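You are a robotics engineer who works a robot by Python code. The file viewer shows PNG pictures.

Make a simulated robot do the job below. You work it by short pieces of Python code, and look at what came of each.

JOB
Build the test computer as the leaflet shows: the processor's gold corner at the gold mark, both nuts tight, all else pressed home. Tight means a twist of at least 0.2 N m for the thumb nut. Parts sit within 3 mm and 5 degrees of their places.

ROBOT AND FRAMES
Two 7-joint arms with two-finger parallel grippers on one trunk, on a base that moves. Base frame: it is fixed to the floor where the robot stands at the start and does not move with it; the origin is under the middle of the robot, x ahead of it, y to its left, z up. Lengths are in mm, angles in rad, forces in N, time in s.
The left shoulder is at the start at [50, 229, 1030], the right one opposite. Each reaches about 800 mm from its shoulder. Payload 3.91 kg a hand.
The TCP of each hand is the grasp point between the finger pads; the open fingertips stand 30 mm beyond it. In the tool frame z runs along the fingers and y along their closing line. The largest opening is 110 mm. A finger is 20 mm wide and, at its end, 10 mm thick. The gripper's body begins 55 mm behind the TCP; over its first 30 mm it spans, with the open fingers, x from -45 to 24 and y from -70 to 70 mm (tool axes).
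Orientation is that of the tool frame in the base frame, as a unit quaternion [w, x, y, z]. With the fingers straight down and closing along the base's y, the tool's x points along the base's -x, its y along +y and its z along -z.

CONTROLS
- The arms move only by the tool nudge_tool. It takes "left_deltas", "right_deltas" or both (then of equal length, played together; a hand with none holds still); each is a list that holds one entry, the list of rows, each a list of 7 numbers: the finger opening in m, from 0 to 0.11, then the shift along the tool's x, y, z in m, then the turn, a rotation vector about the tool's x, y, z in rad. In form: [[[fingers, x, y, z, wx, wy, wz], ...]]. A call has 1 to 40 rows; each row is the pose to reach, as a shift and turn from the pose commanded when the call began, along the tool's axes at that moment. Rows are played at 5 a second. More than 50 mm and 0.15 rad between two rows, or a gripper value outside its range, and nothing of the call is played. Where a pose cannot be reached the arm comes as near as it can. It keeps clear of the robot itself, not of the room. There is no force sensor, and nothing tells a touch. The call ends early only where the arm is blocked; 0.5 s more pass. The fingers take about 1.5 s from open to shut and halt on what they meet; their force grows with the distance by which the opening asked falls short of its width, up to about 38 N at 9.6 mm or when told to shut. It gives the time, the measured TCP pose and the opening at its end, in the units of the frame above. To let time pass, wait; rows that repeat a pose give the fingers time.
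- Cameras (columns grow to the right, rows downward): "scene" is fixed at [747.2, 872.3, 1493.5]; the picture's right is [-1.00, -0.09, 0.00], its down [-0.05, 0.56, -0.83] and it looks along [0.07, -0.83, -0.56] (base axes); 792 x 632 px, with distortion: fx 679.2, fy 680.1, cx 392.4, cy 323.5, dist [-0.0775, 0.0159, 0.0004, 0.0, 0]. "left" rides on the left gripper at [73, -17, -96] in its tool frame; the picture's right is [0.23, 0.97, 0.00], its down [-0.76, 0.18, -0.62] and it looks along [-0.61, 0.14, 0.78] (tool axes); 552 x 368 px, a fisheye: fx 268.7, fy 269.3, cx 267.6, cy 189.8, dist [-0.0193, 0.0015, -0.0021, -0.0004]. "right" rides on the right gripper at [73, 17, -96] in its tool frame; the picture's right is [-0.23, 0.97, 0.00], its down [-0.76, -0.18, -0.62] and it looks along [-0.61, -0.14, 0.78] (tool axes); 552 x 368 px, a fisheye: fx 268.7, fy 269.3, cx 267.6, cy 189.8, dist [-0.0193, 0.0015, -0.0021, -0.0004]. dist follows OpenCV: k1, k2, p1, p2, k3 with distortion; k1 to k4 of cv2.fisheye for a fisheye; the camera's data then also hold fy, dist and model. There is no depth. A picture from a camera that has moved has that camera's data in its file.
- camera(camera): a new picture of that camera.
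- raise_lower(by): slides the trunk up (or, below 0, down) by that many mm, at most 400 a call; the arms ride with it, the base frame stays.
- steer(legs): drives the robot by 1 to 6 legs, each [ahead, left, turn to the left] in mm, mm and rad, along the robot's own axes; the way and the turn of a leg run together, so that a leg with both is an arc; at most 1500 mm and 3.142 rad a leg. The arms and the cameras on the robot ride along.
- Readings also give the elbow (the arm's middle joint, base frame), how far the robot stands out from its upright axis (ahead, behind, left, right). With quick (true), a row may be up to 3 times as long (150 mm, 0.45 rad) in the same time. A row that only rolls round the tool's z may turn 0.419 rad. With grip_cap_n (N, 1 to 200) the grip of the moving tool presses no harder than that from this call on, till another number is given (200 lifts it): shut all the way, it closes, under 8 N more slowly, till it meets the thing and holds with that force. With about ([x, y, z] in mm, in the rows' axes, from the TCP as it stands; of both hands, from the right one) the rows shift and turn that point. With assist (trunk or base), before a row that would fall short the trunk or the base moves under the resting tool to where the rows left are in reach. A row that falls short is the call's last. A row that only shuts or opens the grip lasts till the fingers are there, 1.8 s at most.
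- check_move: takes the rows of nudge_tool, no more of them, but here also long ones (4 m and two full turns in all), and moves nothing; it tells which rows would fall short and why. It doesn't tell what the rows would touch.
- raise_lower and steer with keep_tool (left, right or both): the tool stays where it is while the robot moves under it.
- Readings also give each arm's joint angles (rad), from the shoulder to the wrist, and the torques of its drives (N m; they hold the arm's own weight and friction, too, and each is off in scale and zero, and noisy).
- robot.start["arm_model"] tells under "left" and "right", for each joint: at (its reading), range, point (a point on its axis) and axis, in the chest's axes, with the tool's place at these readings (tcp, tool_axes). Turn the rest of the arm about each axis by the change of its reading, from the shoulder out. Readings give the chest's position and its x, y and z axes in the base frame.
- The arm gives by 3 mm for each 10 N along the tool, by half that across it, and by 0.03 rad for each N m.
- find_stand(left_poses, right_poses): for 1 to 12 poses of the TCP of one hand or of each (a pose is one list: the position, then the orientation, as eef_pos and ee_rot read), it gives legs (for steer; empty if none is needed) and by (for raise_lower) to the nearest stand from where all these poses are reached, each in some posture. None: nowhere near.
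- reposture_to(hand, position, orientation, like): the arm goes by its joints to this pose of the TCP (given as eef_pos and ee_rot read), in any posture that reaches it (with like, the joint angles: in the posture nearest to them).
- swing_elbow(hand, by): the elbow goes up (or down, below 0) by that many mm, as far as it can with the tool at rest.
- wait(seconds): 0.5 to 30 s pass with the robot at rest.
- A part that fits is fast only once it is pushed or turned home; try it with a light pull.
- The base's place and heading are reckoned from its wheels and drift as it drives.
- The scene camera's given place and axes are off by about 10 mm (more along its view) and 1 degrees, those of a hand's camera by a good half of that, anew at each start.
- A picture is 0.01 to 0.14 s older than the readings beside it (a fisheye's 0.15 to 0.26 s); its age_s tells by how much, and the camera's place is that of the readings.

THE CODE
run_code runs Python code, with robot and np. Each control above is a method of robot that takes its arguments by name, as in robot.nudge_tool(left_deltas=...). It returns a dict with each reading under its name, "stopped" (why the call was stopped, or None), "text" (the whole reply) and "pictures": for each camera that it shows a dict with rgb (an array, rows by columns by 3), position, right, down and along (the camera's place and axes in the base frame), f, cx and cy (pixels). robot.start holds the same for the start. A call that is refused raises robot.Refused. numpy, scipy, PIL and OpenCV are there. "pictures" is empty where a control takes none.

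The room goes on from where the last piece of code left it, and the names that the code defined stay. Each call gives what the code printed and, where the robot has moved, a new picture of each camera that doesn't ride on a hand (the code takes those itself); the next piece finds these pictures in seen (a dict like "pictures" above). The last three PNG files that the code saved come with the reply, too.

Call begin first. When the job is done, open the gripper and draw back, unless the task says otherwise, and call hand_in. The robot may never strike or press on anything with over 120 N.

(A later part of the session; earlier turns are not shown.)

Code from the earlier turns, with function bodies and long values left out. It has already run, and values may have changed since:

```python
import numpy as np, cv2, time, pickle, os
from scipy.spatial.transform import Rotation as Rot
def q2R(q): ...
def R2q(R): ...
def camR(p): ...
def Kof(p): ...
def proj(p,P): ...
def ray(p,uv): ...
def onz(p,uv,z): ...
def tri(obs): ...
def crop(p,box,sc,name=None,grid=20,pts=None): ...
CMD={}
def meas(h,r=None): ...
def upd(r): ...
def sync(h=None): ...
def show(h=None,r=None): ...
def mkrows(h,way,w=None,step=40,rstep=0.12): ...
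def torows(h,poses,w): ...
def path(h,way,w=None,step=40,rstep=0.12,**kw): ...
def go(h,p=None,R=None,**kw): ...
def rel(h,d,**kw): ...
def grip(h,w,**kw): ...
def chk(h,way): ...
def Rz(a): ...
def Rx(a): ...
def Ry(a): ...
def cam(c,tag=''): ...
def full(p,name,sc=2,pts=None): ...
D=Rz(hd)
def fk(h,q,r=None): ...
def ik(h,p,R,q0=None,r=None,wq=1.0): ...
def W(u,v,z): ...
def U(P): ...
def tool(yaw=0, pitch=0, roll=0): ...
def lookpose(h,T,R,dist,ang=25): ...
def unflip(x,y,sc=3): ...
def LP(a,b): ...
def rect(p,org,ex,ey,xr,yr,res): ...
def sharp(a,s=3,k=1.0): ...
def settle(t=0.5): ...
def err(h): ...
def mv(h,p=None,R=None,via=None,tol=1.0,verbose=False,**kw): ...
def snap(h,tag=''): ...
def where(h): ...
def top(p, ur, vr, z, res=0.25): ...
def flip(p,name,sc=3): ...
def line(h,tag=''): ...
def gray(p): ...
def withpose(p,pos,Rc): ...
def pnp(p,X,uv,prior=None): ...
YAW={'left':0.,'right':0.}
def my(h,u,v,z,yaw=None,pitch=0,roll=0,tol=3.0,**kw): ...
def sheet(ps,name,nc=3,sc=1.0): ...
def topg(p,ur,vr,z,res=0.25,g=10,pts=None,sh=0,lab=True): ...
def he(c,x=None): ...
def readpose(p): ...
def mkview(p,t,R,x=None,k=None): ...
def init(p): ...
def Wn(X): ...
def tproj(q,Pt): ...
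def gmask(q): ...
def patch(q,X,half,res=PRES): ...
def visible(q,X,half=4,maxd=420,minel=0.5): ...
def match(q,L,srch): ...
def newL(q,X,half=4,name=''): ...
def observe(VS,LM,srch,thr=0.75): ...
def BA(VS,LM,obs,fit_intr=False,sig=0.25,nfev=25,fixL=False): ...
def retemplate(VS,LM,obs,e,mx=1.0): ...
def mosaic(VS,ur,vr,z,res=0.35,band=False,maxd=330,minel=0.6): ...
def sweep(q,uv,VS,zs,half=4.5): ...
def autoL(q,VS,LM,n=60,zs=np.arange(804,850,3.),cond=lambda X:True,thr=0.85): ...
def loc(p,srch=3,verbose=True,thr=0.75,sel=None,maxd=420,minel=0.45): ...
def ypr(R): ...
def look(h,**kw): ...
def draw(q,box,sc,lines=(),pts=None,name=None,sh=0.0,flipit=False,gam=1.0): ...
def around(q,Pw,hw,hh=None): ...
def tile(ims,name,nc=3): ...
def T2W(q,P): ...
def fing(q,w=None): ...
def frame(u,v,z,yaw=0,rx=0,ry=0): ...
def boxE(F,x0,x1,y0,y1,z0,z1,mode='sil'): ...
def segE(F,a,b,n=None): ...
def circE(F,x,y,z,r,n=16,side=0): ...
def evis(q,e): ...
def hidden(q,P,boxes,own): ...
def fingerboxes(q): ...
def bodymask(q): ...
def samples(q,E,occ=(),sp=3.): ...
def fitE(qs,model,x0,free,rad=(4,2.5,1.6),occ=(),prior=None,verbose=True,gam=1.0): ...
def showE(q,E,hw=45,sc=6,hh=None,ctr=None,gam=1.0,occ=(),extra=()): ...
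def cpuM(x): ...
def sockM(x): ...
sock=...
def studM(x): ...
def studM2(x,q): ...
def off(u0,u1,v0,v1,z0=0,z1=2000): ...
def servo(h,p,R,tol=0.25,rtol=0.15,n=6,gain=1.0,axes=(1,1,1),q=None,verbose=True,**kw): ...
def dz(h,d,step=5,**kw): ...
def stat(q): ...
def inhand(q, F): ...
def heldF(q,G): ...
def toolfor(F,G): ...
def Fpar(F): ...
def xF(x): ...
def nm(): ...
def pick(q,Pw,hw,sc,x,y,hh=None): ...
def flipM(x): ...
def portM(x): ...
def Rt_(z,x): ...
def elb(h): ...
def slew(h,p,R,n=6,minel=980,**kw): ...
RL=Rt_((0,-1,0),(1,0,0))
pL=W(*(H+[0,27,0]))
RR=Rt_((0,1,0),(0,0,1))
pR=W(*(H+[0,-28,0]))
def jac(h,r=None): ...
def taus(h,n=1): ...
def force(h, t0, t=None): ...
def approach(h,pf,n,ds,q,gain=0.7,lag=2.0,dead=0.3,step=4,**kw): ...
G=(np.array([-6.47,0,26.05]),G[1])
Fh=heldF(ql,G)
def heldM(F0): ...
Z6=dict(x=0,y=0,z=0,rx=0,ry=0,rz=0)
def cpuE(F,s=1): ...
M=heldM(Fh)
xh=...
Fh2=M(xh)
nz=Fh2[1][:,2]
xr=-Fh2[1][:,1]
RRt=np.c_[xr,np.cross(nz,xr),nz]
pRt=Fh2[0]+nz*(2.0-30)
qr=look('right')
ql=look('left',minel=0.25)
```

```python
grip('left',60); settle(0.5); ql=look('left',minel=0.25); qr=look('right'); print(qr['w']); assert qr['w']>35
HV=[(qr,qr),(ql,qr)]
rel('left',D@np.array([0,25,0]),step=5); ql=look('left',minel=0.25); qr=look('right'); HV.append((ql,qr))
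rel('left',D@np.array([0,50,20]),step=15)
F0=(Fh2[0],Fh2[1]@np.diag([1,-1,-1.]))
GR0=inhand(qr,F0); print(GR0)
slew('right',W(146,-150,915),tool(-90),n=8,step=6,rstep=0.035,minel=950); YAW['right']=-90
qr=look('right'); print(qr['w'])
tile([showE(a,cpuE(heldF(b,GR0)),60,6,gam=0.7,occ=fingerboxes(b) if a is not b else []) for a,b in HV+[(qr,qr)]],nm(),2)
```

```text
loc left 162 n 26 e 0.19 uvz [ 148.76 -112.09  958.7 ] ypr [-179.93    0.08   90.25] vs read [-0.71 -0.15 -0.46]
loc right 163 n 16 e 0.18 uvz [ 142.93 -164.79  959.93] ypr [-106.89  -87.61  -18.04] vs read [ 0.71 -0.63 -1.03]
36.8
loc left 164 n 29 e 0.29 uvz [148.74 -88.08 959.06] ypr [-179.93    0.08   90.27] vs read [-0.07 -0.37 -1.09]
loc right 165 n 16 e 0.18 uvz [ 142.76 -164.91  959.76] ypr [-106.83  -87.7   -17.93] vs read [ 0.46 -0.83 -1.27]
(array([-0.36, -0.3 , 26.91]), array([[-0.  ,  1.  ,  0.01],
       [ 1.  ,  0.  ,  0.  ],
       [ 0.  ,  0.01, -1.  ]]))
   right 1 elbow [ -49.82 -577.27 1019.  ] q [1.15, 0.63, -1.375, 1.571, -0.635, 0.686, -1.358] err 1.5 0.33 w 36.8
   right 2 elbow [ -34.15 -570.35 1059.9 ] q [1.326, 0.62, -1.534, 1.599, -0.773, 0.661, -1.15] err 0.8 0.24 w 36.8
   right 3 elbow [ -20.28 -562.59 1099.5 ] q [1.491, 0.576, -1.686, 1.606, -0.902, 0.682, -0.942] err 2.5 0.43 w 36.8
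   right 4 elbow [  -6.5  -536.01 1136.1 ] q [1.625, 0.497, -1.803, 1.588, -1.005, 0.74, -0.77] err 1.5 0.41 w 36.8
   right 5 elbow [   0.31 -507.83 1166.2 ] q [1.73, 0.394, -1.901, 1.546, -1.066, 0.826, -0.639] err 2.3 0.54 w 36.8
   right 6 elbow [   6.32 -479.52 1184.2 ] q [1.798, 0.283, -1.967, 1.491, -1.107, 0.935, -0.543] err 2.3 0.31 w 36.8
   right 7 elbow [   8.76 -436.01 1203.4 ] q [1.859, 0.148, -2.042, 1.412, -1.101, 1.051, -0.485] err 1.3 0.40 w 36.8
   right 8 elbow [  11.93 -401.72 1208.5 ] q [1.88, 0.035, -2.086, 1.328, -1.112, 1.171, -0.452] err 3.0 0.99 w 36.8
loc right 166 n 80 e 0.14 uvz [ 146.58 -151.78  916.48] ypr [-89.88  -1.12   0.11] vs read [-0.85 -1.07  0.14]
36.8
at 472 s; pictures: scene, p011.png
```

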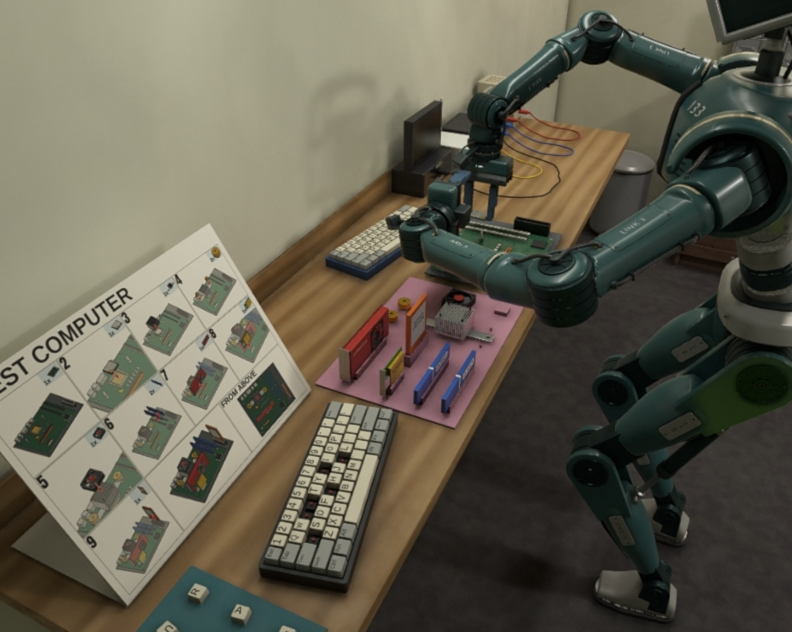

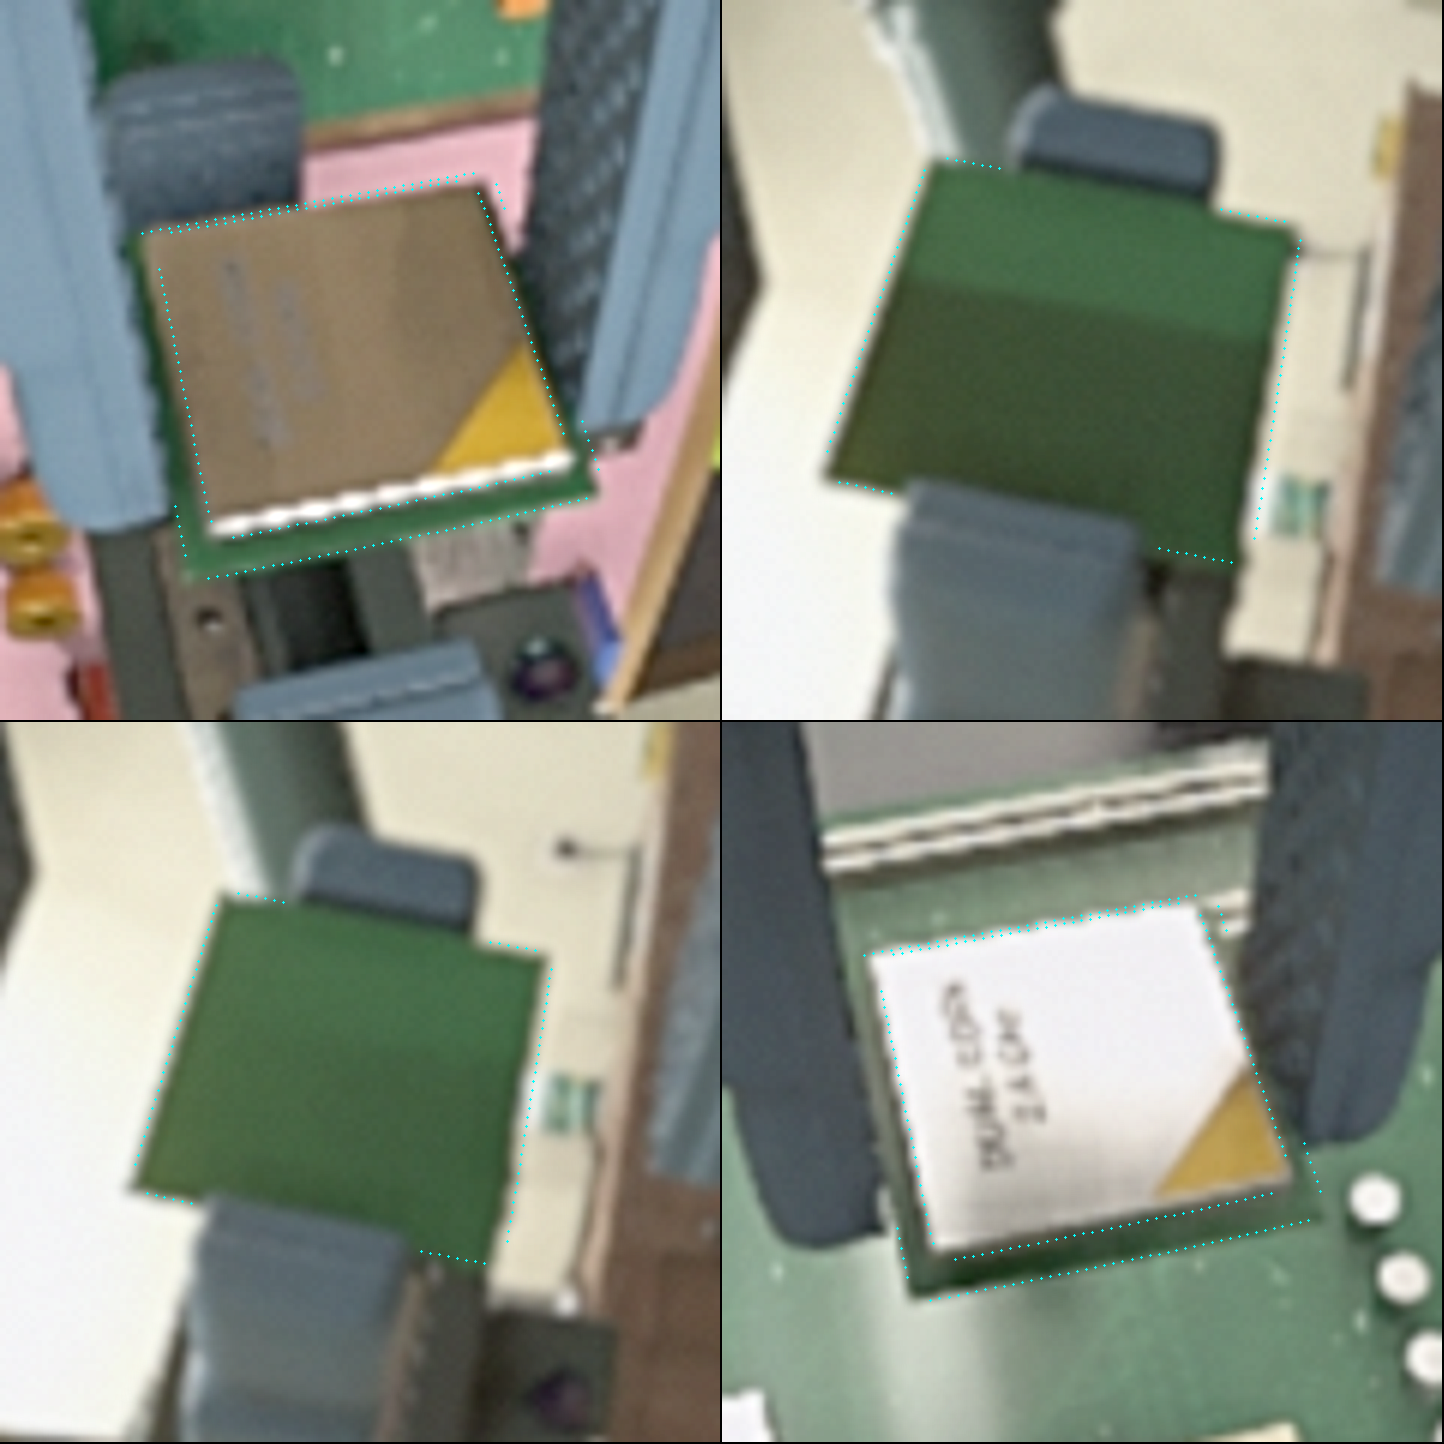

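```python
rel('left',D@np.array([0,30,0]),step=10); rel('left',D@np.array([0,30,50]),step=15)
qr=look('right'); where('right')
slew('left',W(130,70,1030),tool(180),n=4,minel=1000); YAW['left']=180
grip('left',110,grip_cap_n=200)
qr=look('right'); print(qr['w'])
```

```text
loc right 167 n 78 e 0.14 uvz [ 145.89 -150.38  914.95] ypr [-89.77   0.25  -0.01] vs read [ 0.04 -0.65 -0.11]
right uvz [ 146.2  -149.78  915.3 ] err [-0.2  -0.22 -0.3 ] rerr [ 0.25 -0.04 -0.12] w 36.8 q [1.878, 0.014, -2.091, 1.311, -1.112, 1.19, -0.45] tau [13.83, 1.4, 3.22, -2.38, -0.03, -0.13, 0.1]
   left 1 elbow [-135.72  318.75 1097.1 ] q [1.356, 1.098, -1.346, 1.546, -0.534, 1.183, 0.206] err 0.9 0.17 w 59.9
   left 2 elbow [-130.38  312.62 1125.8 ] q [1.56, 1.079, -1.431, 1.609, -0.887, 1.306, 0.485] err 0.8 0.24 w 59.9
   left 3 elbow [-110.9   297.29 1156.9 ] q [1.703, 1.0, -1.511, 1.663, -1.176, 1.484, 0.688] err 2.0 0.23 w 59.9
   left 4 elbow [ -84.23  276.3  1176.1 ] q [1.806, 0.881, -1.606, 1.707, -1.4, 1.696, 0.838] err 1.8 0.43 w 59.9
loc right 168 n 78 e 0.14 uvz [ 145.88 -150.37  914.95] ypr [-89.77   0.26  -0.  ] vs read [ 0.08 -0.71 -0.12]
36.8
at 481 s; pictures: scene
```

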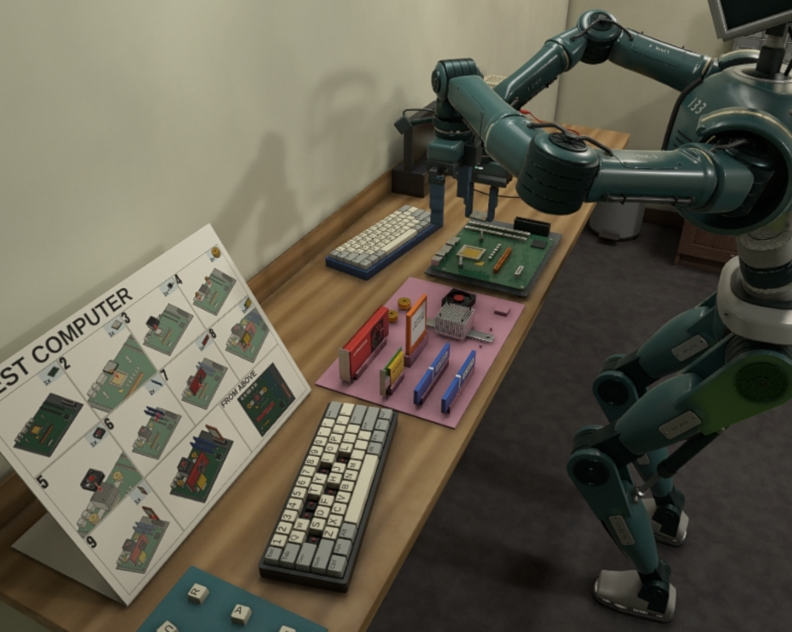

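```python
def Gmod(G0,x): return (G0[0]+np.array([x['x'],x['y'],x['z']]), Rot.from_rotvec(np.radians([x['rx'],x['ry'],x['rz']])).as_matrix()@G0[1])
pairs=HV+[(qr,qr)]; hold={id(a):b for a,b in pairs}
xg=fitE([a for a,b in pairs],lambda x,q: cpuE(heldF(hold[id(q)],Gmod(GR0,x))),Z6,list(Z6),rad=(2,1.5),occ=lambda q: fingerboxes(hold[id(q)]) if q['cam']=='left' else [],prior=dict(rx=.3,ry=.3,rz=.3))
GR1=Gmod(GR0,xg); print(GR1[0],GR1[1]*57.3)
print(ypr(toolfor(frame(0,0,0,0),GR1)[1]),ypr(toolfor(frame(0,0,0,90),GR1)[1]),ypr(toolfor(frame(0,0,0,180),GR1)[1]),ypr(toolfor(frame(0,0,0,270),GR1)[1]))
```

```text
fit n 329 med 0.38 x=0.44(0.08) y=0.44(0.06) z=-0.90(0.14) rx=-2.73(0.46) ry=1.46(0.28) rz=-0.64(0.22)
[ 0.08  0.14 26.02] [[  0.46  57.29  -1.15]
 [ 57.24  -0.51  -2.54]
 [ -2.55  -1.13 -57.23]]
[-90.46   1.15  -2.54] [-0.46  1.15 -2.54] [89.54  1.15 -2.54] [179.54   1.15  -2.54]
at 481 s; pictures: none, as the robot has not moved
```

```python
GR2=Gmod(GR0,{k:0.6*v for k,v in xg.items()}); GR2=(np.array([-0.1,0,26.35]),GR2[1])
pT,RT=toolfor(frame(sock['u'],sock['v'],825+4.2,0.25),GR2); print(U(pT),ypr(RT))
go('right',pT+[0,0,45],RT,step=6,rstep=0.03); go('right',pT+[0,0,12],RT,step=5)
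qr=servo('right',pT+[0,0,10],RT,tol=0.5,rtol=0.35,gain=0.8,n=3); assert qr['w']>35
qr=approach('right',pT,[0,0,1],[5,2.5,1.5,0.7],qr,dead=0.25)
print(Fpar(heldF(qr,GR2)))
tile([showE(qr,cpuE(heldF(qr,GR2)),70,6),showE(qr,sockM(sock),70,6)],nm(),2)
```

```text
[ 146.38 -110.99  855.54] [-89.97   0.56  -1.45]
  servo 0 n 56 e 0.16 err [0.77 1.23 0.46] rot [ 0.47  0.01 -0.21]
  servo 1 n 55 e 0.15 err [-0.48 -0.11  0.32] rot [-0.01 -0.23 -0.19]
  d 5.0 at 5.95 lag 0.95 lat [-0.25  0.11  0.  ] F [0.1 0.  0.5] w 36.8 n 53 e 0.15 ypr [-89.78   0.59  -1.72]
  d 2.5 at 3.55 lag 1.05 lat [0.43 0.36 0.  ] F [-0.2 -0.6  0.3] w 36.8 n 54 e 0.15 ypr [-89.76   0.56  -1.69]
  d 1.5 at 2.50 lag 1.00 lat [0.49 0.25 0.  ] F [-0.3  0.3 -0.1] w 36.8 n 53 e 0.14 ypr [-89.78   0.54  -1.67]
  d 0.7 at 1.33 lag 0.63 lat [-0.55 -0.12  0.  ] F [-0.1 -0.3 -0.1] w 36.8 n 51 e 0.17 ypr [-89.76   0.58  -1.68]
{'u': np.float64(145.05925689271697), 'v': np.float64(-111.4770860854993), 'z': np.float64(830.5328170653311), 'yaw': np.float64(0.46003660921809314), 'ry': np.float64(0.22361392587927406), 'rx': np.float64(-0.024451557342574468)}
at 490 s; pictures: scene, p012.png
```

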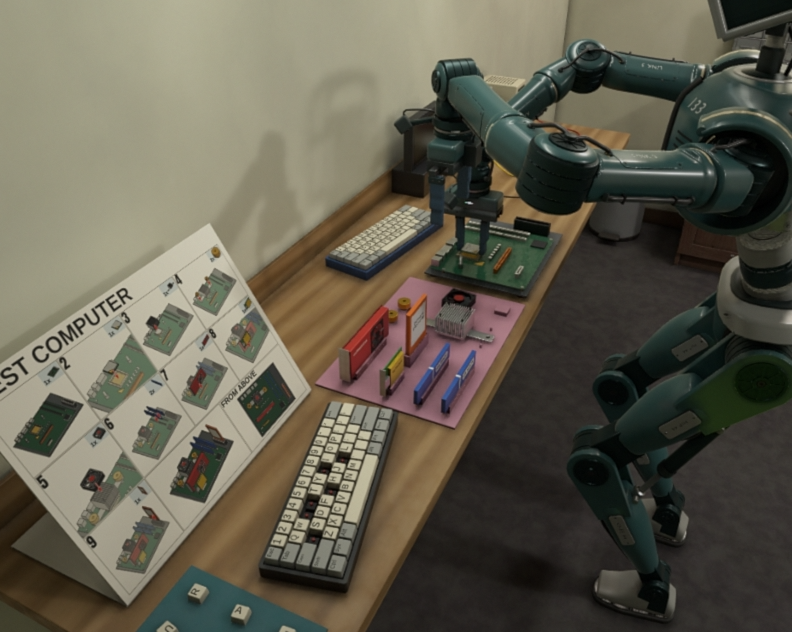

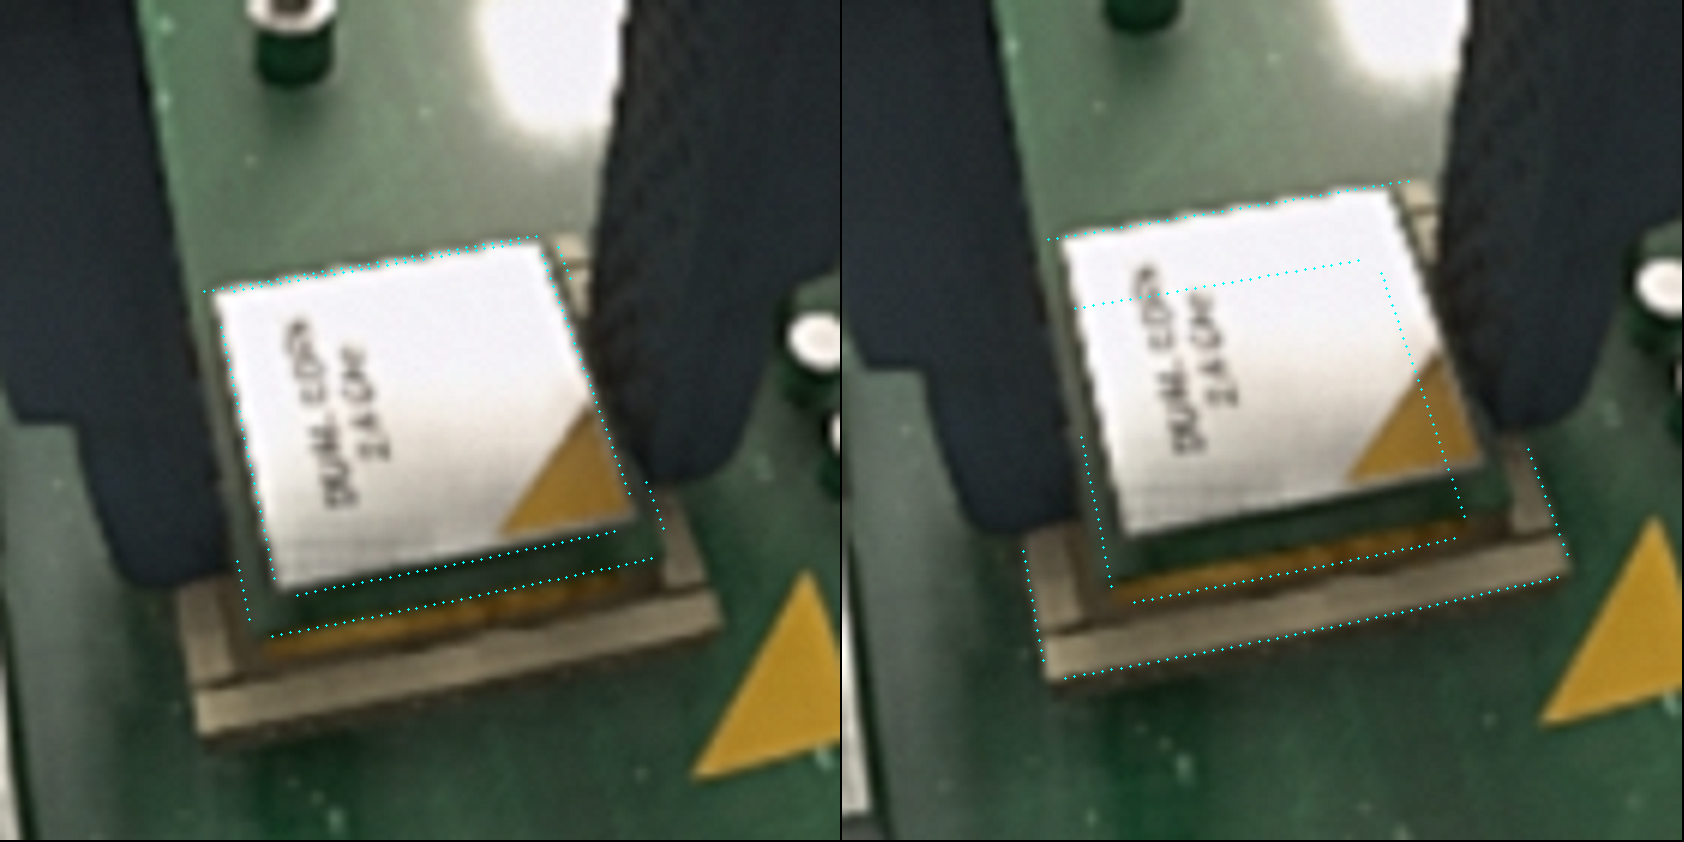

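```python
def trim(h,q,G,goal,tol=(0.3,0.3,0.5),n=8,gain=0.6):
    for i in range(n+1):
        e=np.array(goal)-U(heldF(q,G)[0]); print('  trim',i,e,'w',q['w'],'n',q['n'])
        if (np.abs(e)<tol).all() or i==n: break
        rel(h,D@(gain*e*(np.abs(e)>0.5*np.array(tol)))); q=look(h,verbose=False)
    return q
qr=trim('right',qr,GR2,(sock['u'],sock['v'],829.3)); stat(qr); print(Fpar(heldF(qr,GR2)))
```

```text
trim 0 [ 0.65  0.13 -1.23] w 36.8 n 51
  trim 1 [ 0.61  0.16 -1.27] w 36.8 n 52
  trim 2 [-0.23 -0.34 -1.14] w 36.8 n 52
  trim 3 [ 0.08  0.26 -1.  ] w 36.8 n 54
  trim 4 [ 0.25  0.13 -0.15] w 36.8 n 52
  at [ 146.22 -111.11  855.79] ypr [-89.77   0.58  -1.65] cmd-act [0.41 0.71 0.36] w 36.8 n 52 e 0.14 tau [13.63, 0.91, 2.84, -2.12, -0.03, -0.11, 0.06]
{'u': np.float64(145.46036381655523), 'v': np.float64(-111.47799436051577), 'z': np.float64(829.4521031138462), 'yaw': np.float64(0.45220131155597604), 'ry': np.float64(0.19720154398001374), 'rx': np.float64(-0.019236762349389414)}
at 494 s; pictures: scene
```

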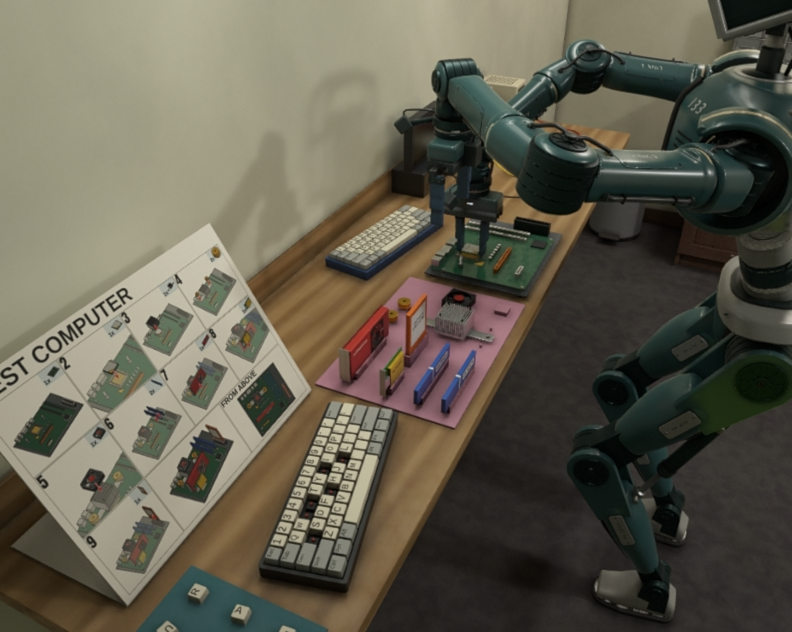

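```python
grip('right',41); settle(1); qr=look('right'); print(qr['w'])
Fs=frame(sock['u'],sock['v'],822.2,0.25)
tile([showE(qr,cpuE(Fs),70,7),draw(qr,around(qr,Fs[0],70),7,flipit=True,gam=0.7,sh=0.4)],nm(),2)
```

```text
loc right 179 n 53 e 0.17 uvz [ 146.22 -111.12  855.8 ] ypr [-89.76   0.58  -1.64] vs read [-0.54 -1.66 -0.18]
40.9
at 496 s; pictures: scene, p013.png
```

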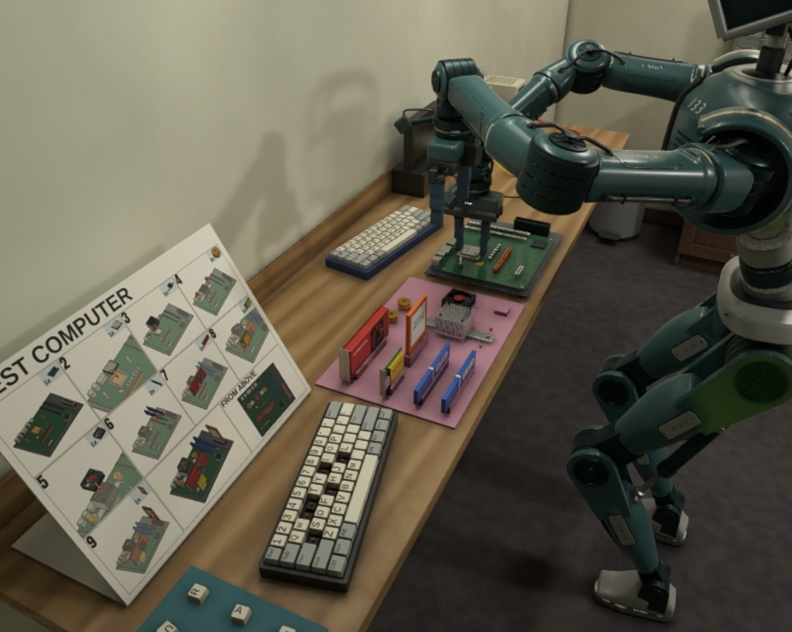

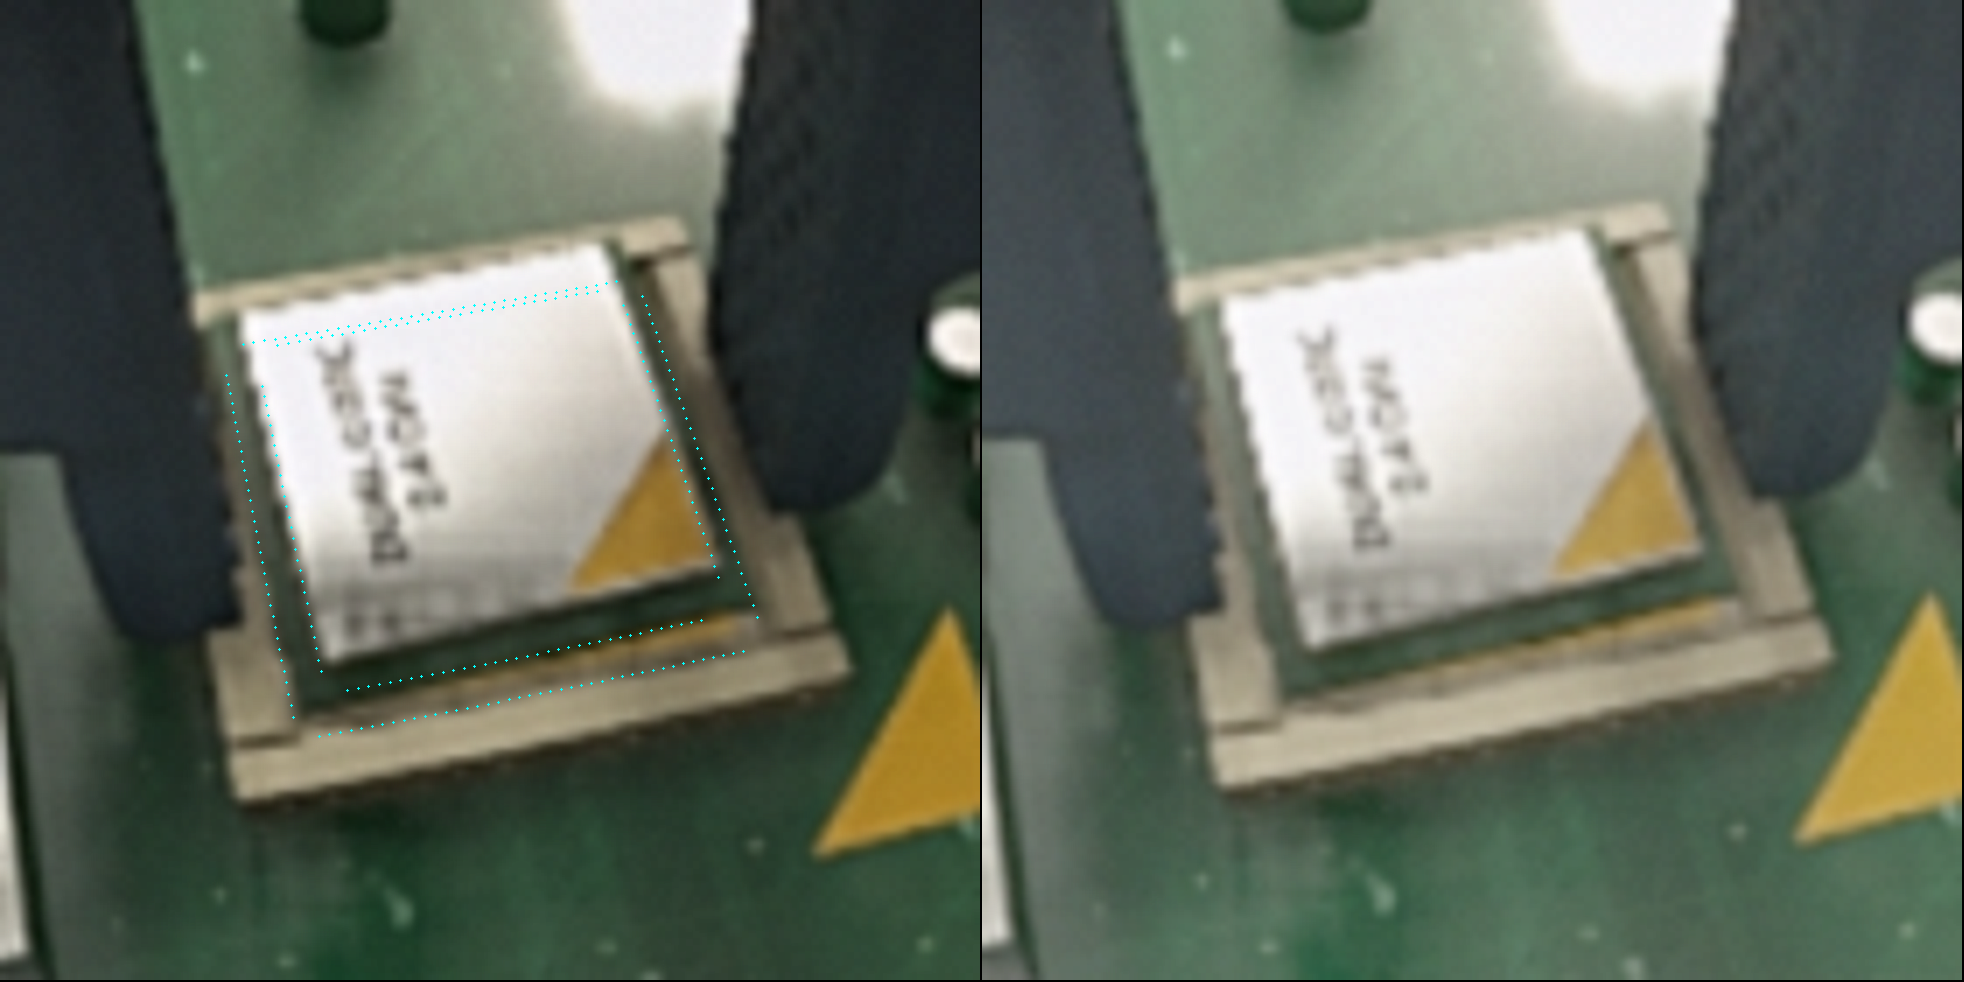

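```python
off(118,174,-140,-84)
KV=[qr]; grip('right',56); dz('right',35,step=8); KV.append(look('right'))
my('right',146,-111,890,-180); KV.append(look('right'))
my('right',146,-111,890,0); KV.append(look('right'))
x=fitE(KV,lambda x: cpuE(xF(x)),dict(u=145.8,v=-113.5,z=823.6,yaw=1,rx=-4,ry=0),['u','v','z','yaw','rx','ry'],rad=(2.5,1.5,1.2))
tile([showE(q,cpuE(xF(x)),55,7) for q in KV],nm(),2)
```

```text
loc right 180 n 67 e 0.12 uvz [ 145.59 -111.69  889.94] ypr [-89.78   0.55  -1.64] vs read [ 0.12 -0.54  1.07]
loc right 181 n 47 e 0.20 uvz [ 145.41 -111.23  889.27] ypr [-179.91    0.1     0.29] vs read [-0.06 -0.41  0.22]
loc right 182 n 50 e 0.23 uvz [ 145.4  -111.52  890.01] ypr [-0.4   0.2   0.33] vs read [-0.1  -0.27  0.19]
fit n 430 med 0.36 u=146.06(0.05) v=-113.61(0.05) z=824.36(0.12) yaw=2.37(0.21) rx=-1.57(0.54) ry=0.74(0.58)
at 510 s; pictures: scene, p014.png
```

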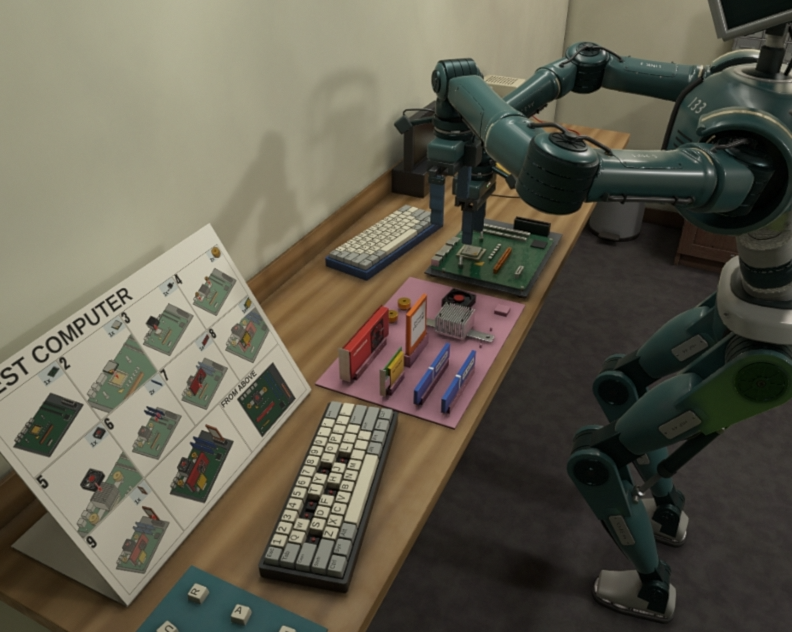

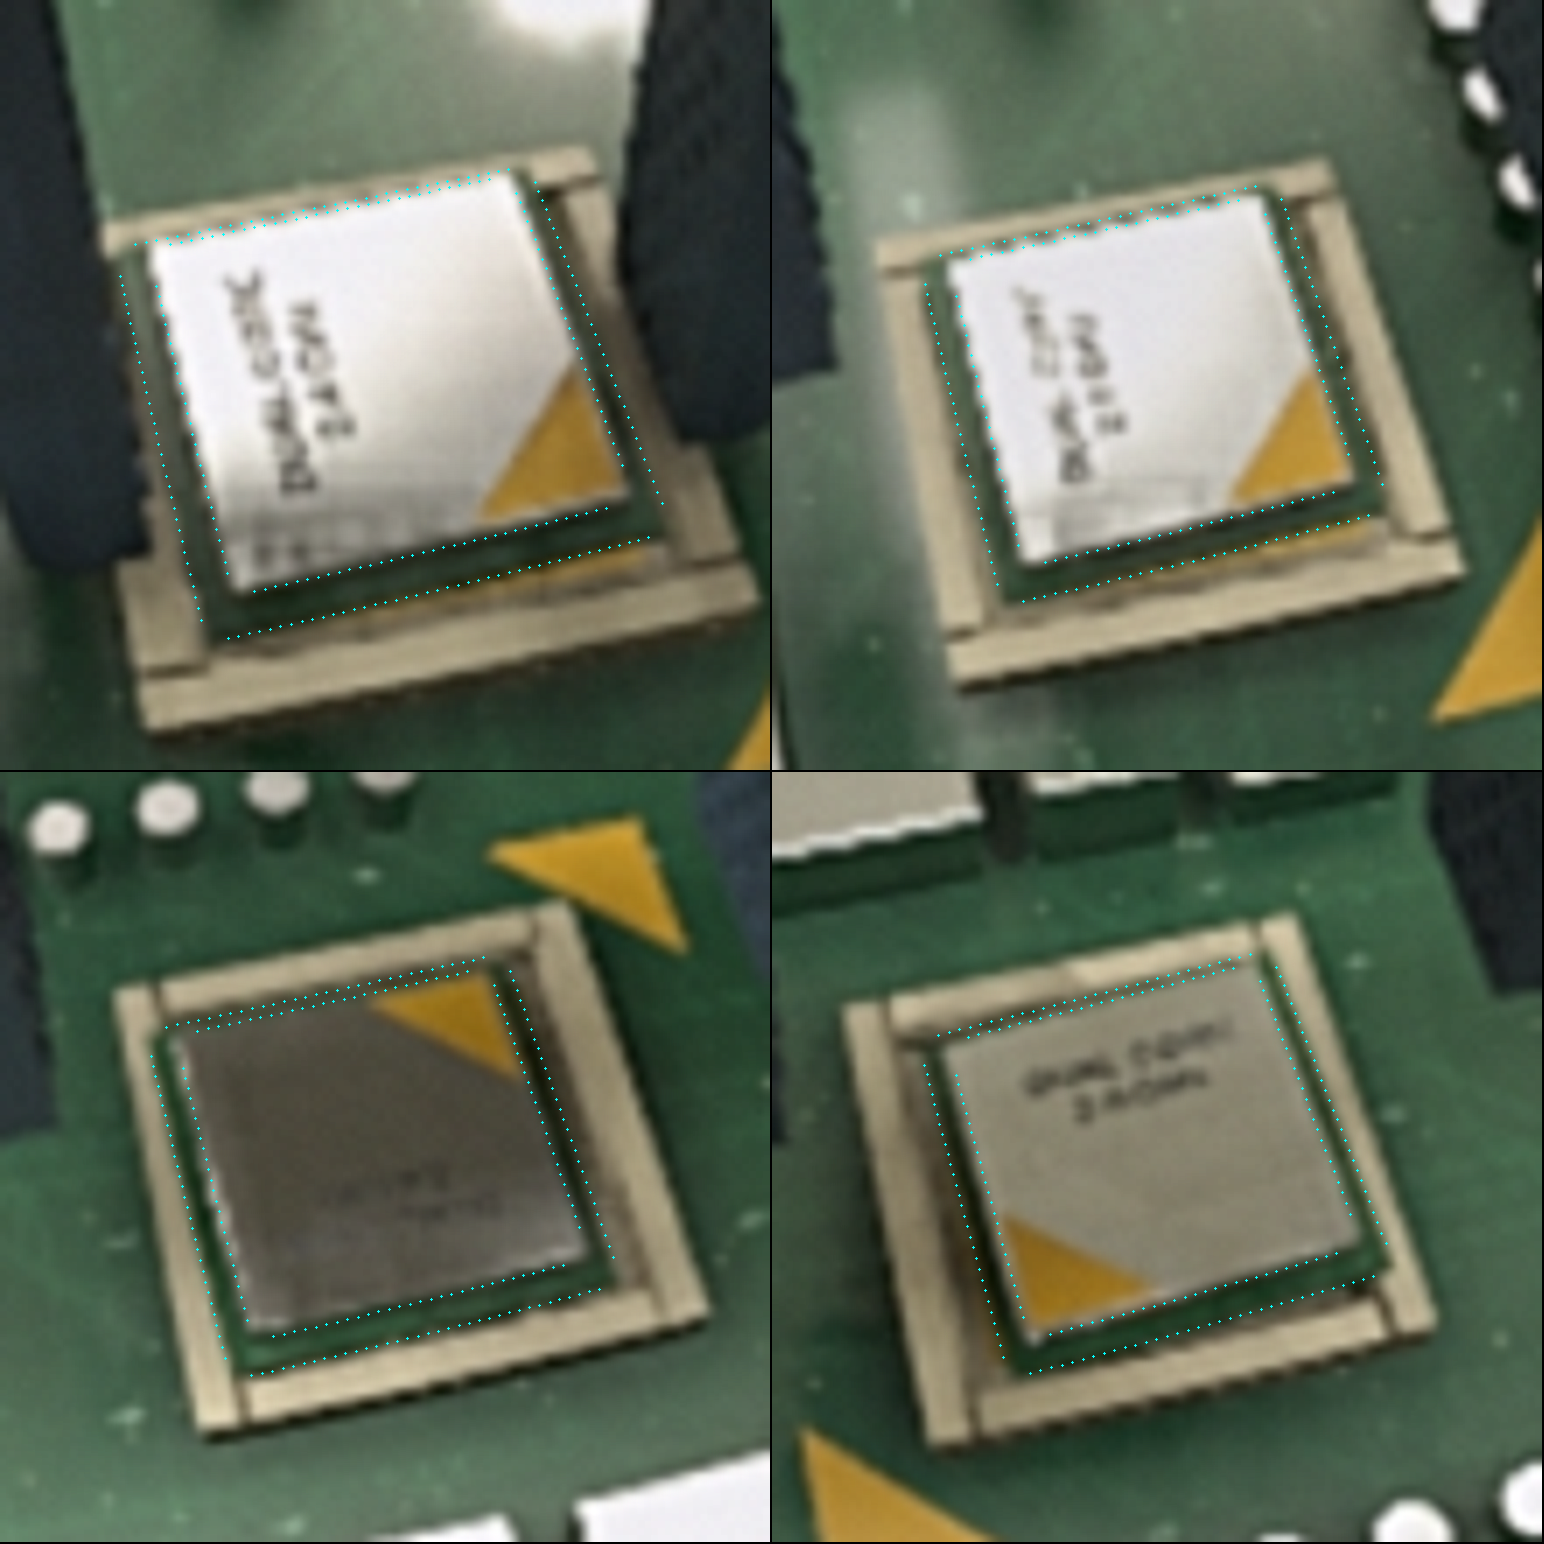

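```python
grip('right',50); pT=W(sock['u'],sock['v'],855.3); RT=tool(0.25)
go('right',pT+[0,0,10],RT,step=8)
qr=servo('right',pT+[0,0,8],RT,tol=0.5,rtol=0.3,gain=0.8,n=3)
qr=approach('right',pT,[0,0,1],[3,1.5],qr,dead=0.25)
I0=(np.zeros(3),np.eye(3))
qr=trim('right',qr,I0,U(pT),tol=(0.6,0.3,0.35)); stat(qr)
grip('right',37,grip_cap_n=4); settle(1.5); qr=look('right'); print(qr['w'])
tile([showE(qr,cpuE(Fs),70,7),draw(qr,around(qr,Fs[0],70),7,flipit=True,gam=0.7,sh=0.4)],nm(),2)
```

```text
servo 0 n 46 e 0.24 err [ 0.8   0.68 -2.33] rot [-0.34  0.16  0.15]
  servo 1 n 47 e 0.23 err [ 0.77  0.3  -0.47] rot [ 0.33 -0.08  0.14]
  servo 2 n 43 e 0.25 err [-0.13 -0.01 -0.53] rot [-0.15 -0.3   0.16]
  servo 3 n 46 e 0.22 err [0.01 0.18 0.59] rot [-0.39  0.12  0.13]
  d 3.0 at 3.03 lag 0.03 lat [-0.09  0.14  0.  ] F [ 0.   0.1 -0.5] w 49.9 n 43 e 0.24 ypr [0.1  0.08 0.35]
  d 1.5 at 2.01 lag 0.51 lat [-0.09  0.05  0.  ] F [ 0.1  0.9 -0.8] w 49.9 n 43 e 0.25 ypr [0.1  0.13 0.39]
  trim 0 [ 0.09 -0.05 -2.01] w 49.9 n 43
  trim 1 [ 0.61 -1.04  0.  ] w 49.9 n 39
  trim 2 [-0.82 -0.54  0.02] w 49.9 n 40
  trim 3 [ 0.31 -0.2   0.01] w 49.9 n 40
  at [ 145.4  -111.14  855.29] ypr [0.11 0.18 0.37] cmd-act [ 1.38 -0.38  0.37] w 49.9 n 40 e 0.18 tau [13.64, 0.6, 3.33, -1.44, 0.0, -0.07, 0.06]
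loc right 192 n 40 e 0.21 uvz [ 145.54 -111.17  855.24] ypr [0.08 0.24 0.11] vs read [-0.04 -0.42  0.29]
37.7
at 523 s; pictures: scene, p015.png
```

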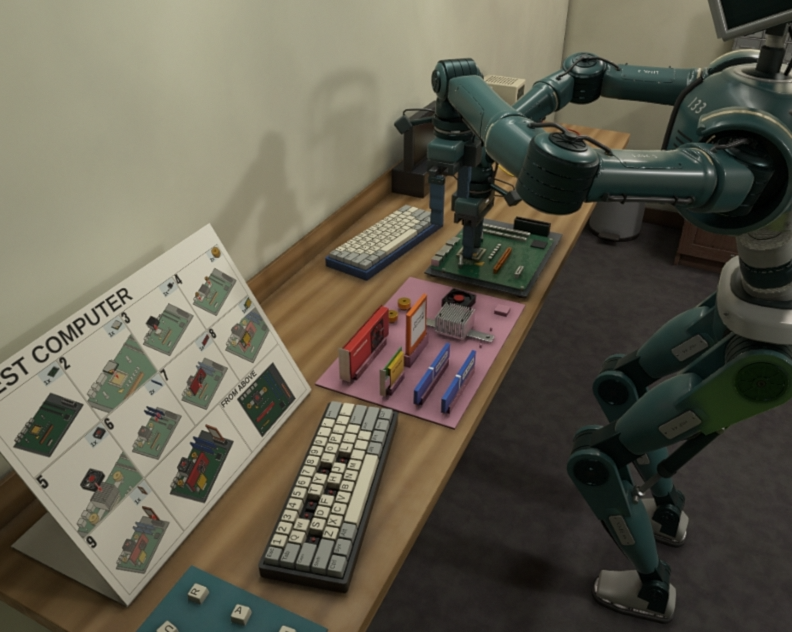

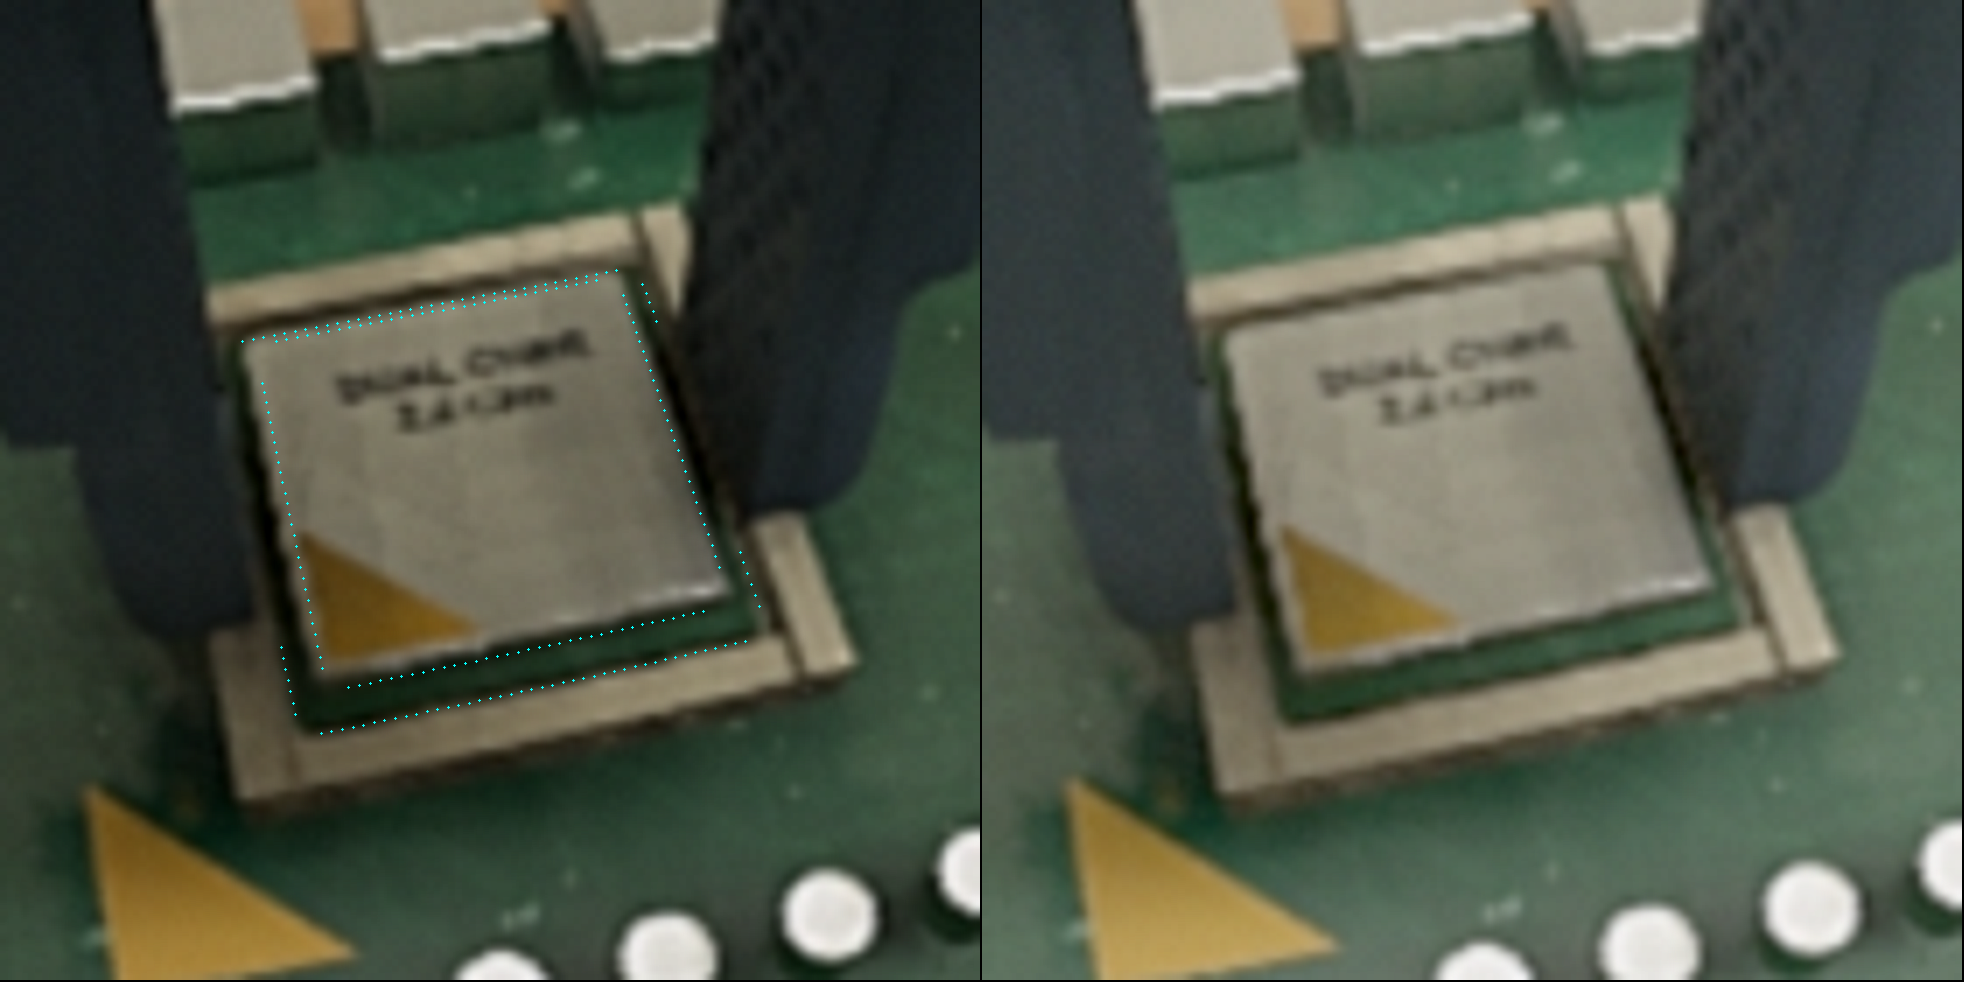

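```python
grip('right',44,grip_cap_n=200); dz('right',15,step=8); grip('right',0,grip_cap_n=10); settle(1)
qr=look('right')
qr=approach('right',W(sock['u'],sock['v'],856.4),[0,0,1],[4,1,-1,-3,-5,-6.5],qr,lag=7,dead=0.6)
dz('right',30,step=8); grip('right',70,grip_cap_n=200); KV=[look('right')]
my('right',146,-111,890,-90); KV.append(look('right'))
my('right',146,-111,890,-180); KV.append(look('right'))
my('right',146,-125,890,-270,15); KV.append(look('right'))
x=fitE(KV,lambda x: cpuE(xF(x))[12:],dict(u=145.7,v=-111.3,z=822.2,yaw=0.25,rx=0,ry=0),['u','v','z','yaw','rx','ry'],rad=(1.5,1.2))
tile([showE(q,cpuE(xF(x)),55,7) for q in KV],nm(),2)
```

```text
loc right 193 n 48 e 0.18 uvz [ 144.45 -110.84  871.53] ypr [0.1  0.28 0.14] vs read [-0.57  0.23  0.67]
  d 4.0 at 3.13 lag -0.87 lat [1.16 0.32 0.  ] F [-0.6 -0.4  0.3] w 0.0 n 46 e 0.22 ypr [0.11 0.3  0.15]
  d 1.0 at 0.81 lag -0.19 lat [ 0.29 -0.21  0.  ] F [-0.1  0.1  0.2] w 0.0 n 44 e 0.19 ypr [0.08 0.26 0.15]
  d -1.0 at 0.57 lag 1.57 lat [ 0.34 -0.19  0.  ] F [ 0.6  1.5 -4.7] w 0.0 n 46 e 0.21 ypr [0.05 0.26 0.18]
  d -3.0 at 0.46 lag 3.46 lat [ 0.25 -0.2   0.  ] F [-0.4  0.7 -8.1] w 0.0 n 44 e 0.18 ypr [0.03 0.4  0.27]
  d -5.0 at 0.47 lag 5.47 lat [ 0.32 -0.1   0.  ] F [ 1.3  2.2 -9.9] w 0.0 n 45 e 0.23 ypr [0.04 0.33 0.23]
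  d -6.5 at 0.42 lag 6.92 lat [ 0.42 -0.03  0.  ] F [  1.7   2.8 -11.7] w 0.0 n 45 e 0.20 ypr [0.02 0.34 0.23]
loc right 200 n 44 e 0.24 uvz [ 145.9  -110.97  880.56] ypr [0.1  0.29 0.19] vs read [0.05 0.01 0.04]
loc right 201 n 67 e 0.12 uvz [ 145.99 -110.32  889.47] ypr [-89.87   0.02  -0.29] vs read [-0.   -1.01 -0.93]
loc right 202 n 46 e 0.24 uvz [ 146.05 -110.85  888.91] ypr [-179.93    0.29   -0.09] vs read [-0.36 -0.35 -0.08]
loc right 203 n 74 e 0.13 uvz [ 146.52 -125.01  888.97] ypr [89.81 15.12  0.2 ] vs read [ 0.18  0.14 -0.37]
fit n 203 med 0.21 u=145.98(0.06) v=-111.48(0.08) z=822.98(0.12) yaw=0.32(0.30) rx=1.05(0.56) ry=-0.23(0.67)
at 549 s; pictures: scene, p016.png
```

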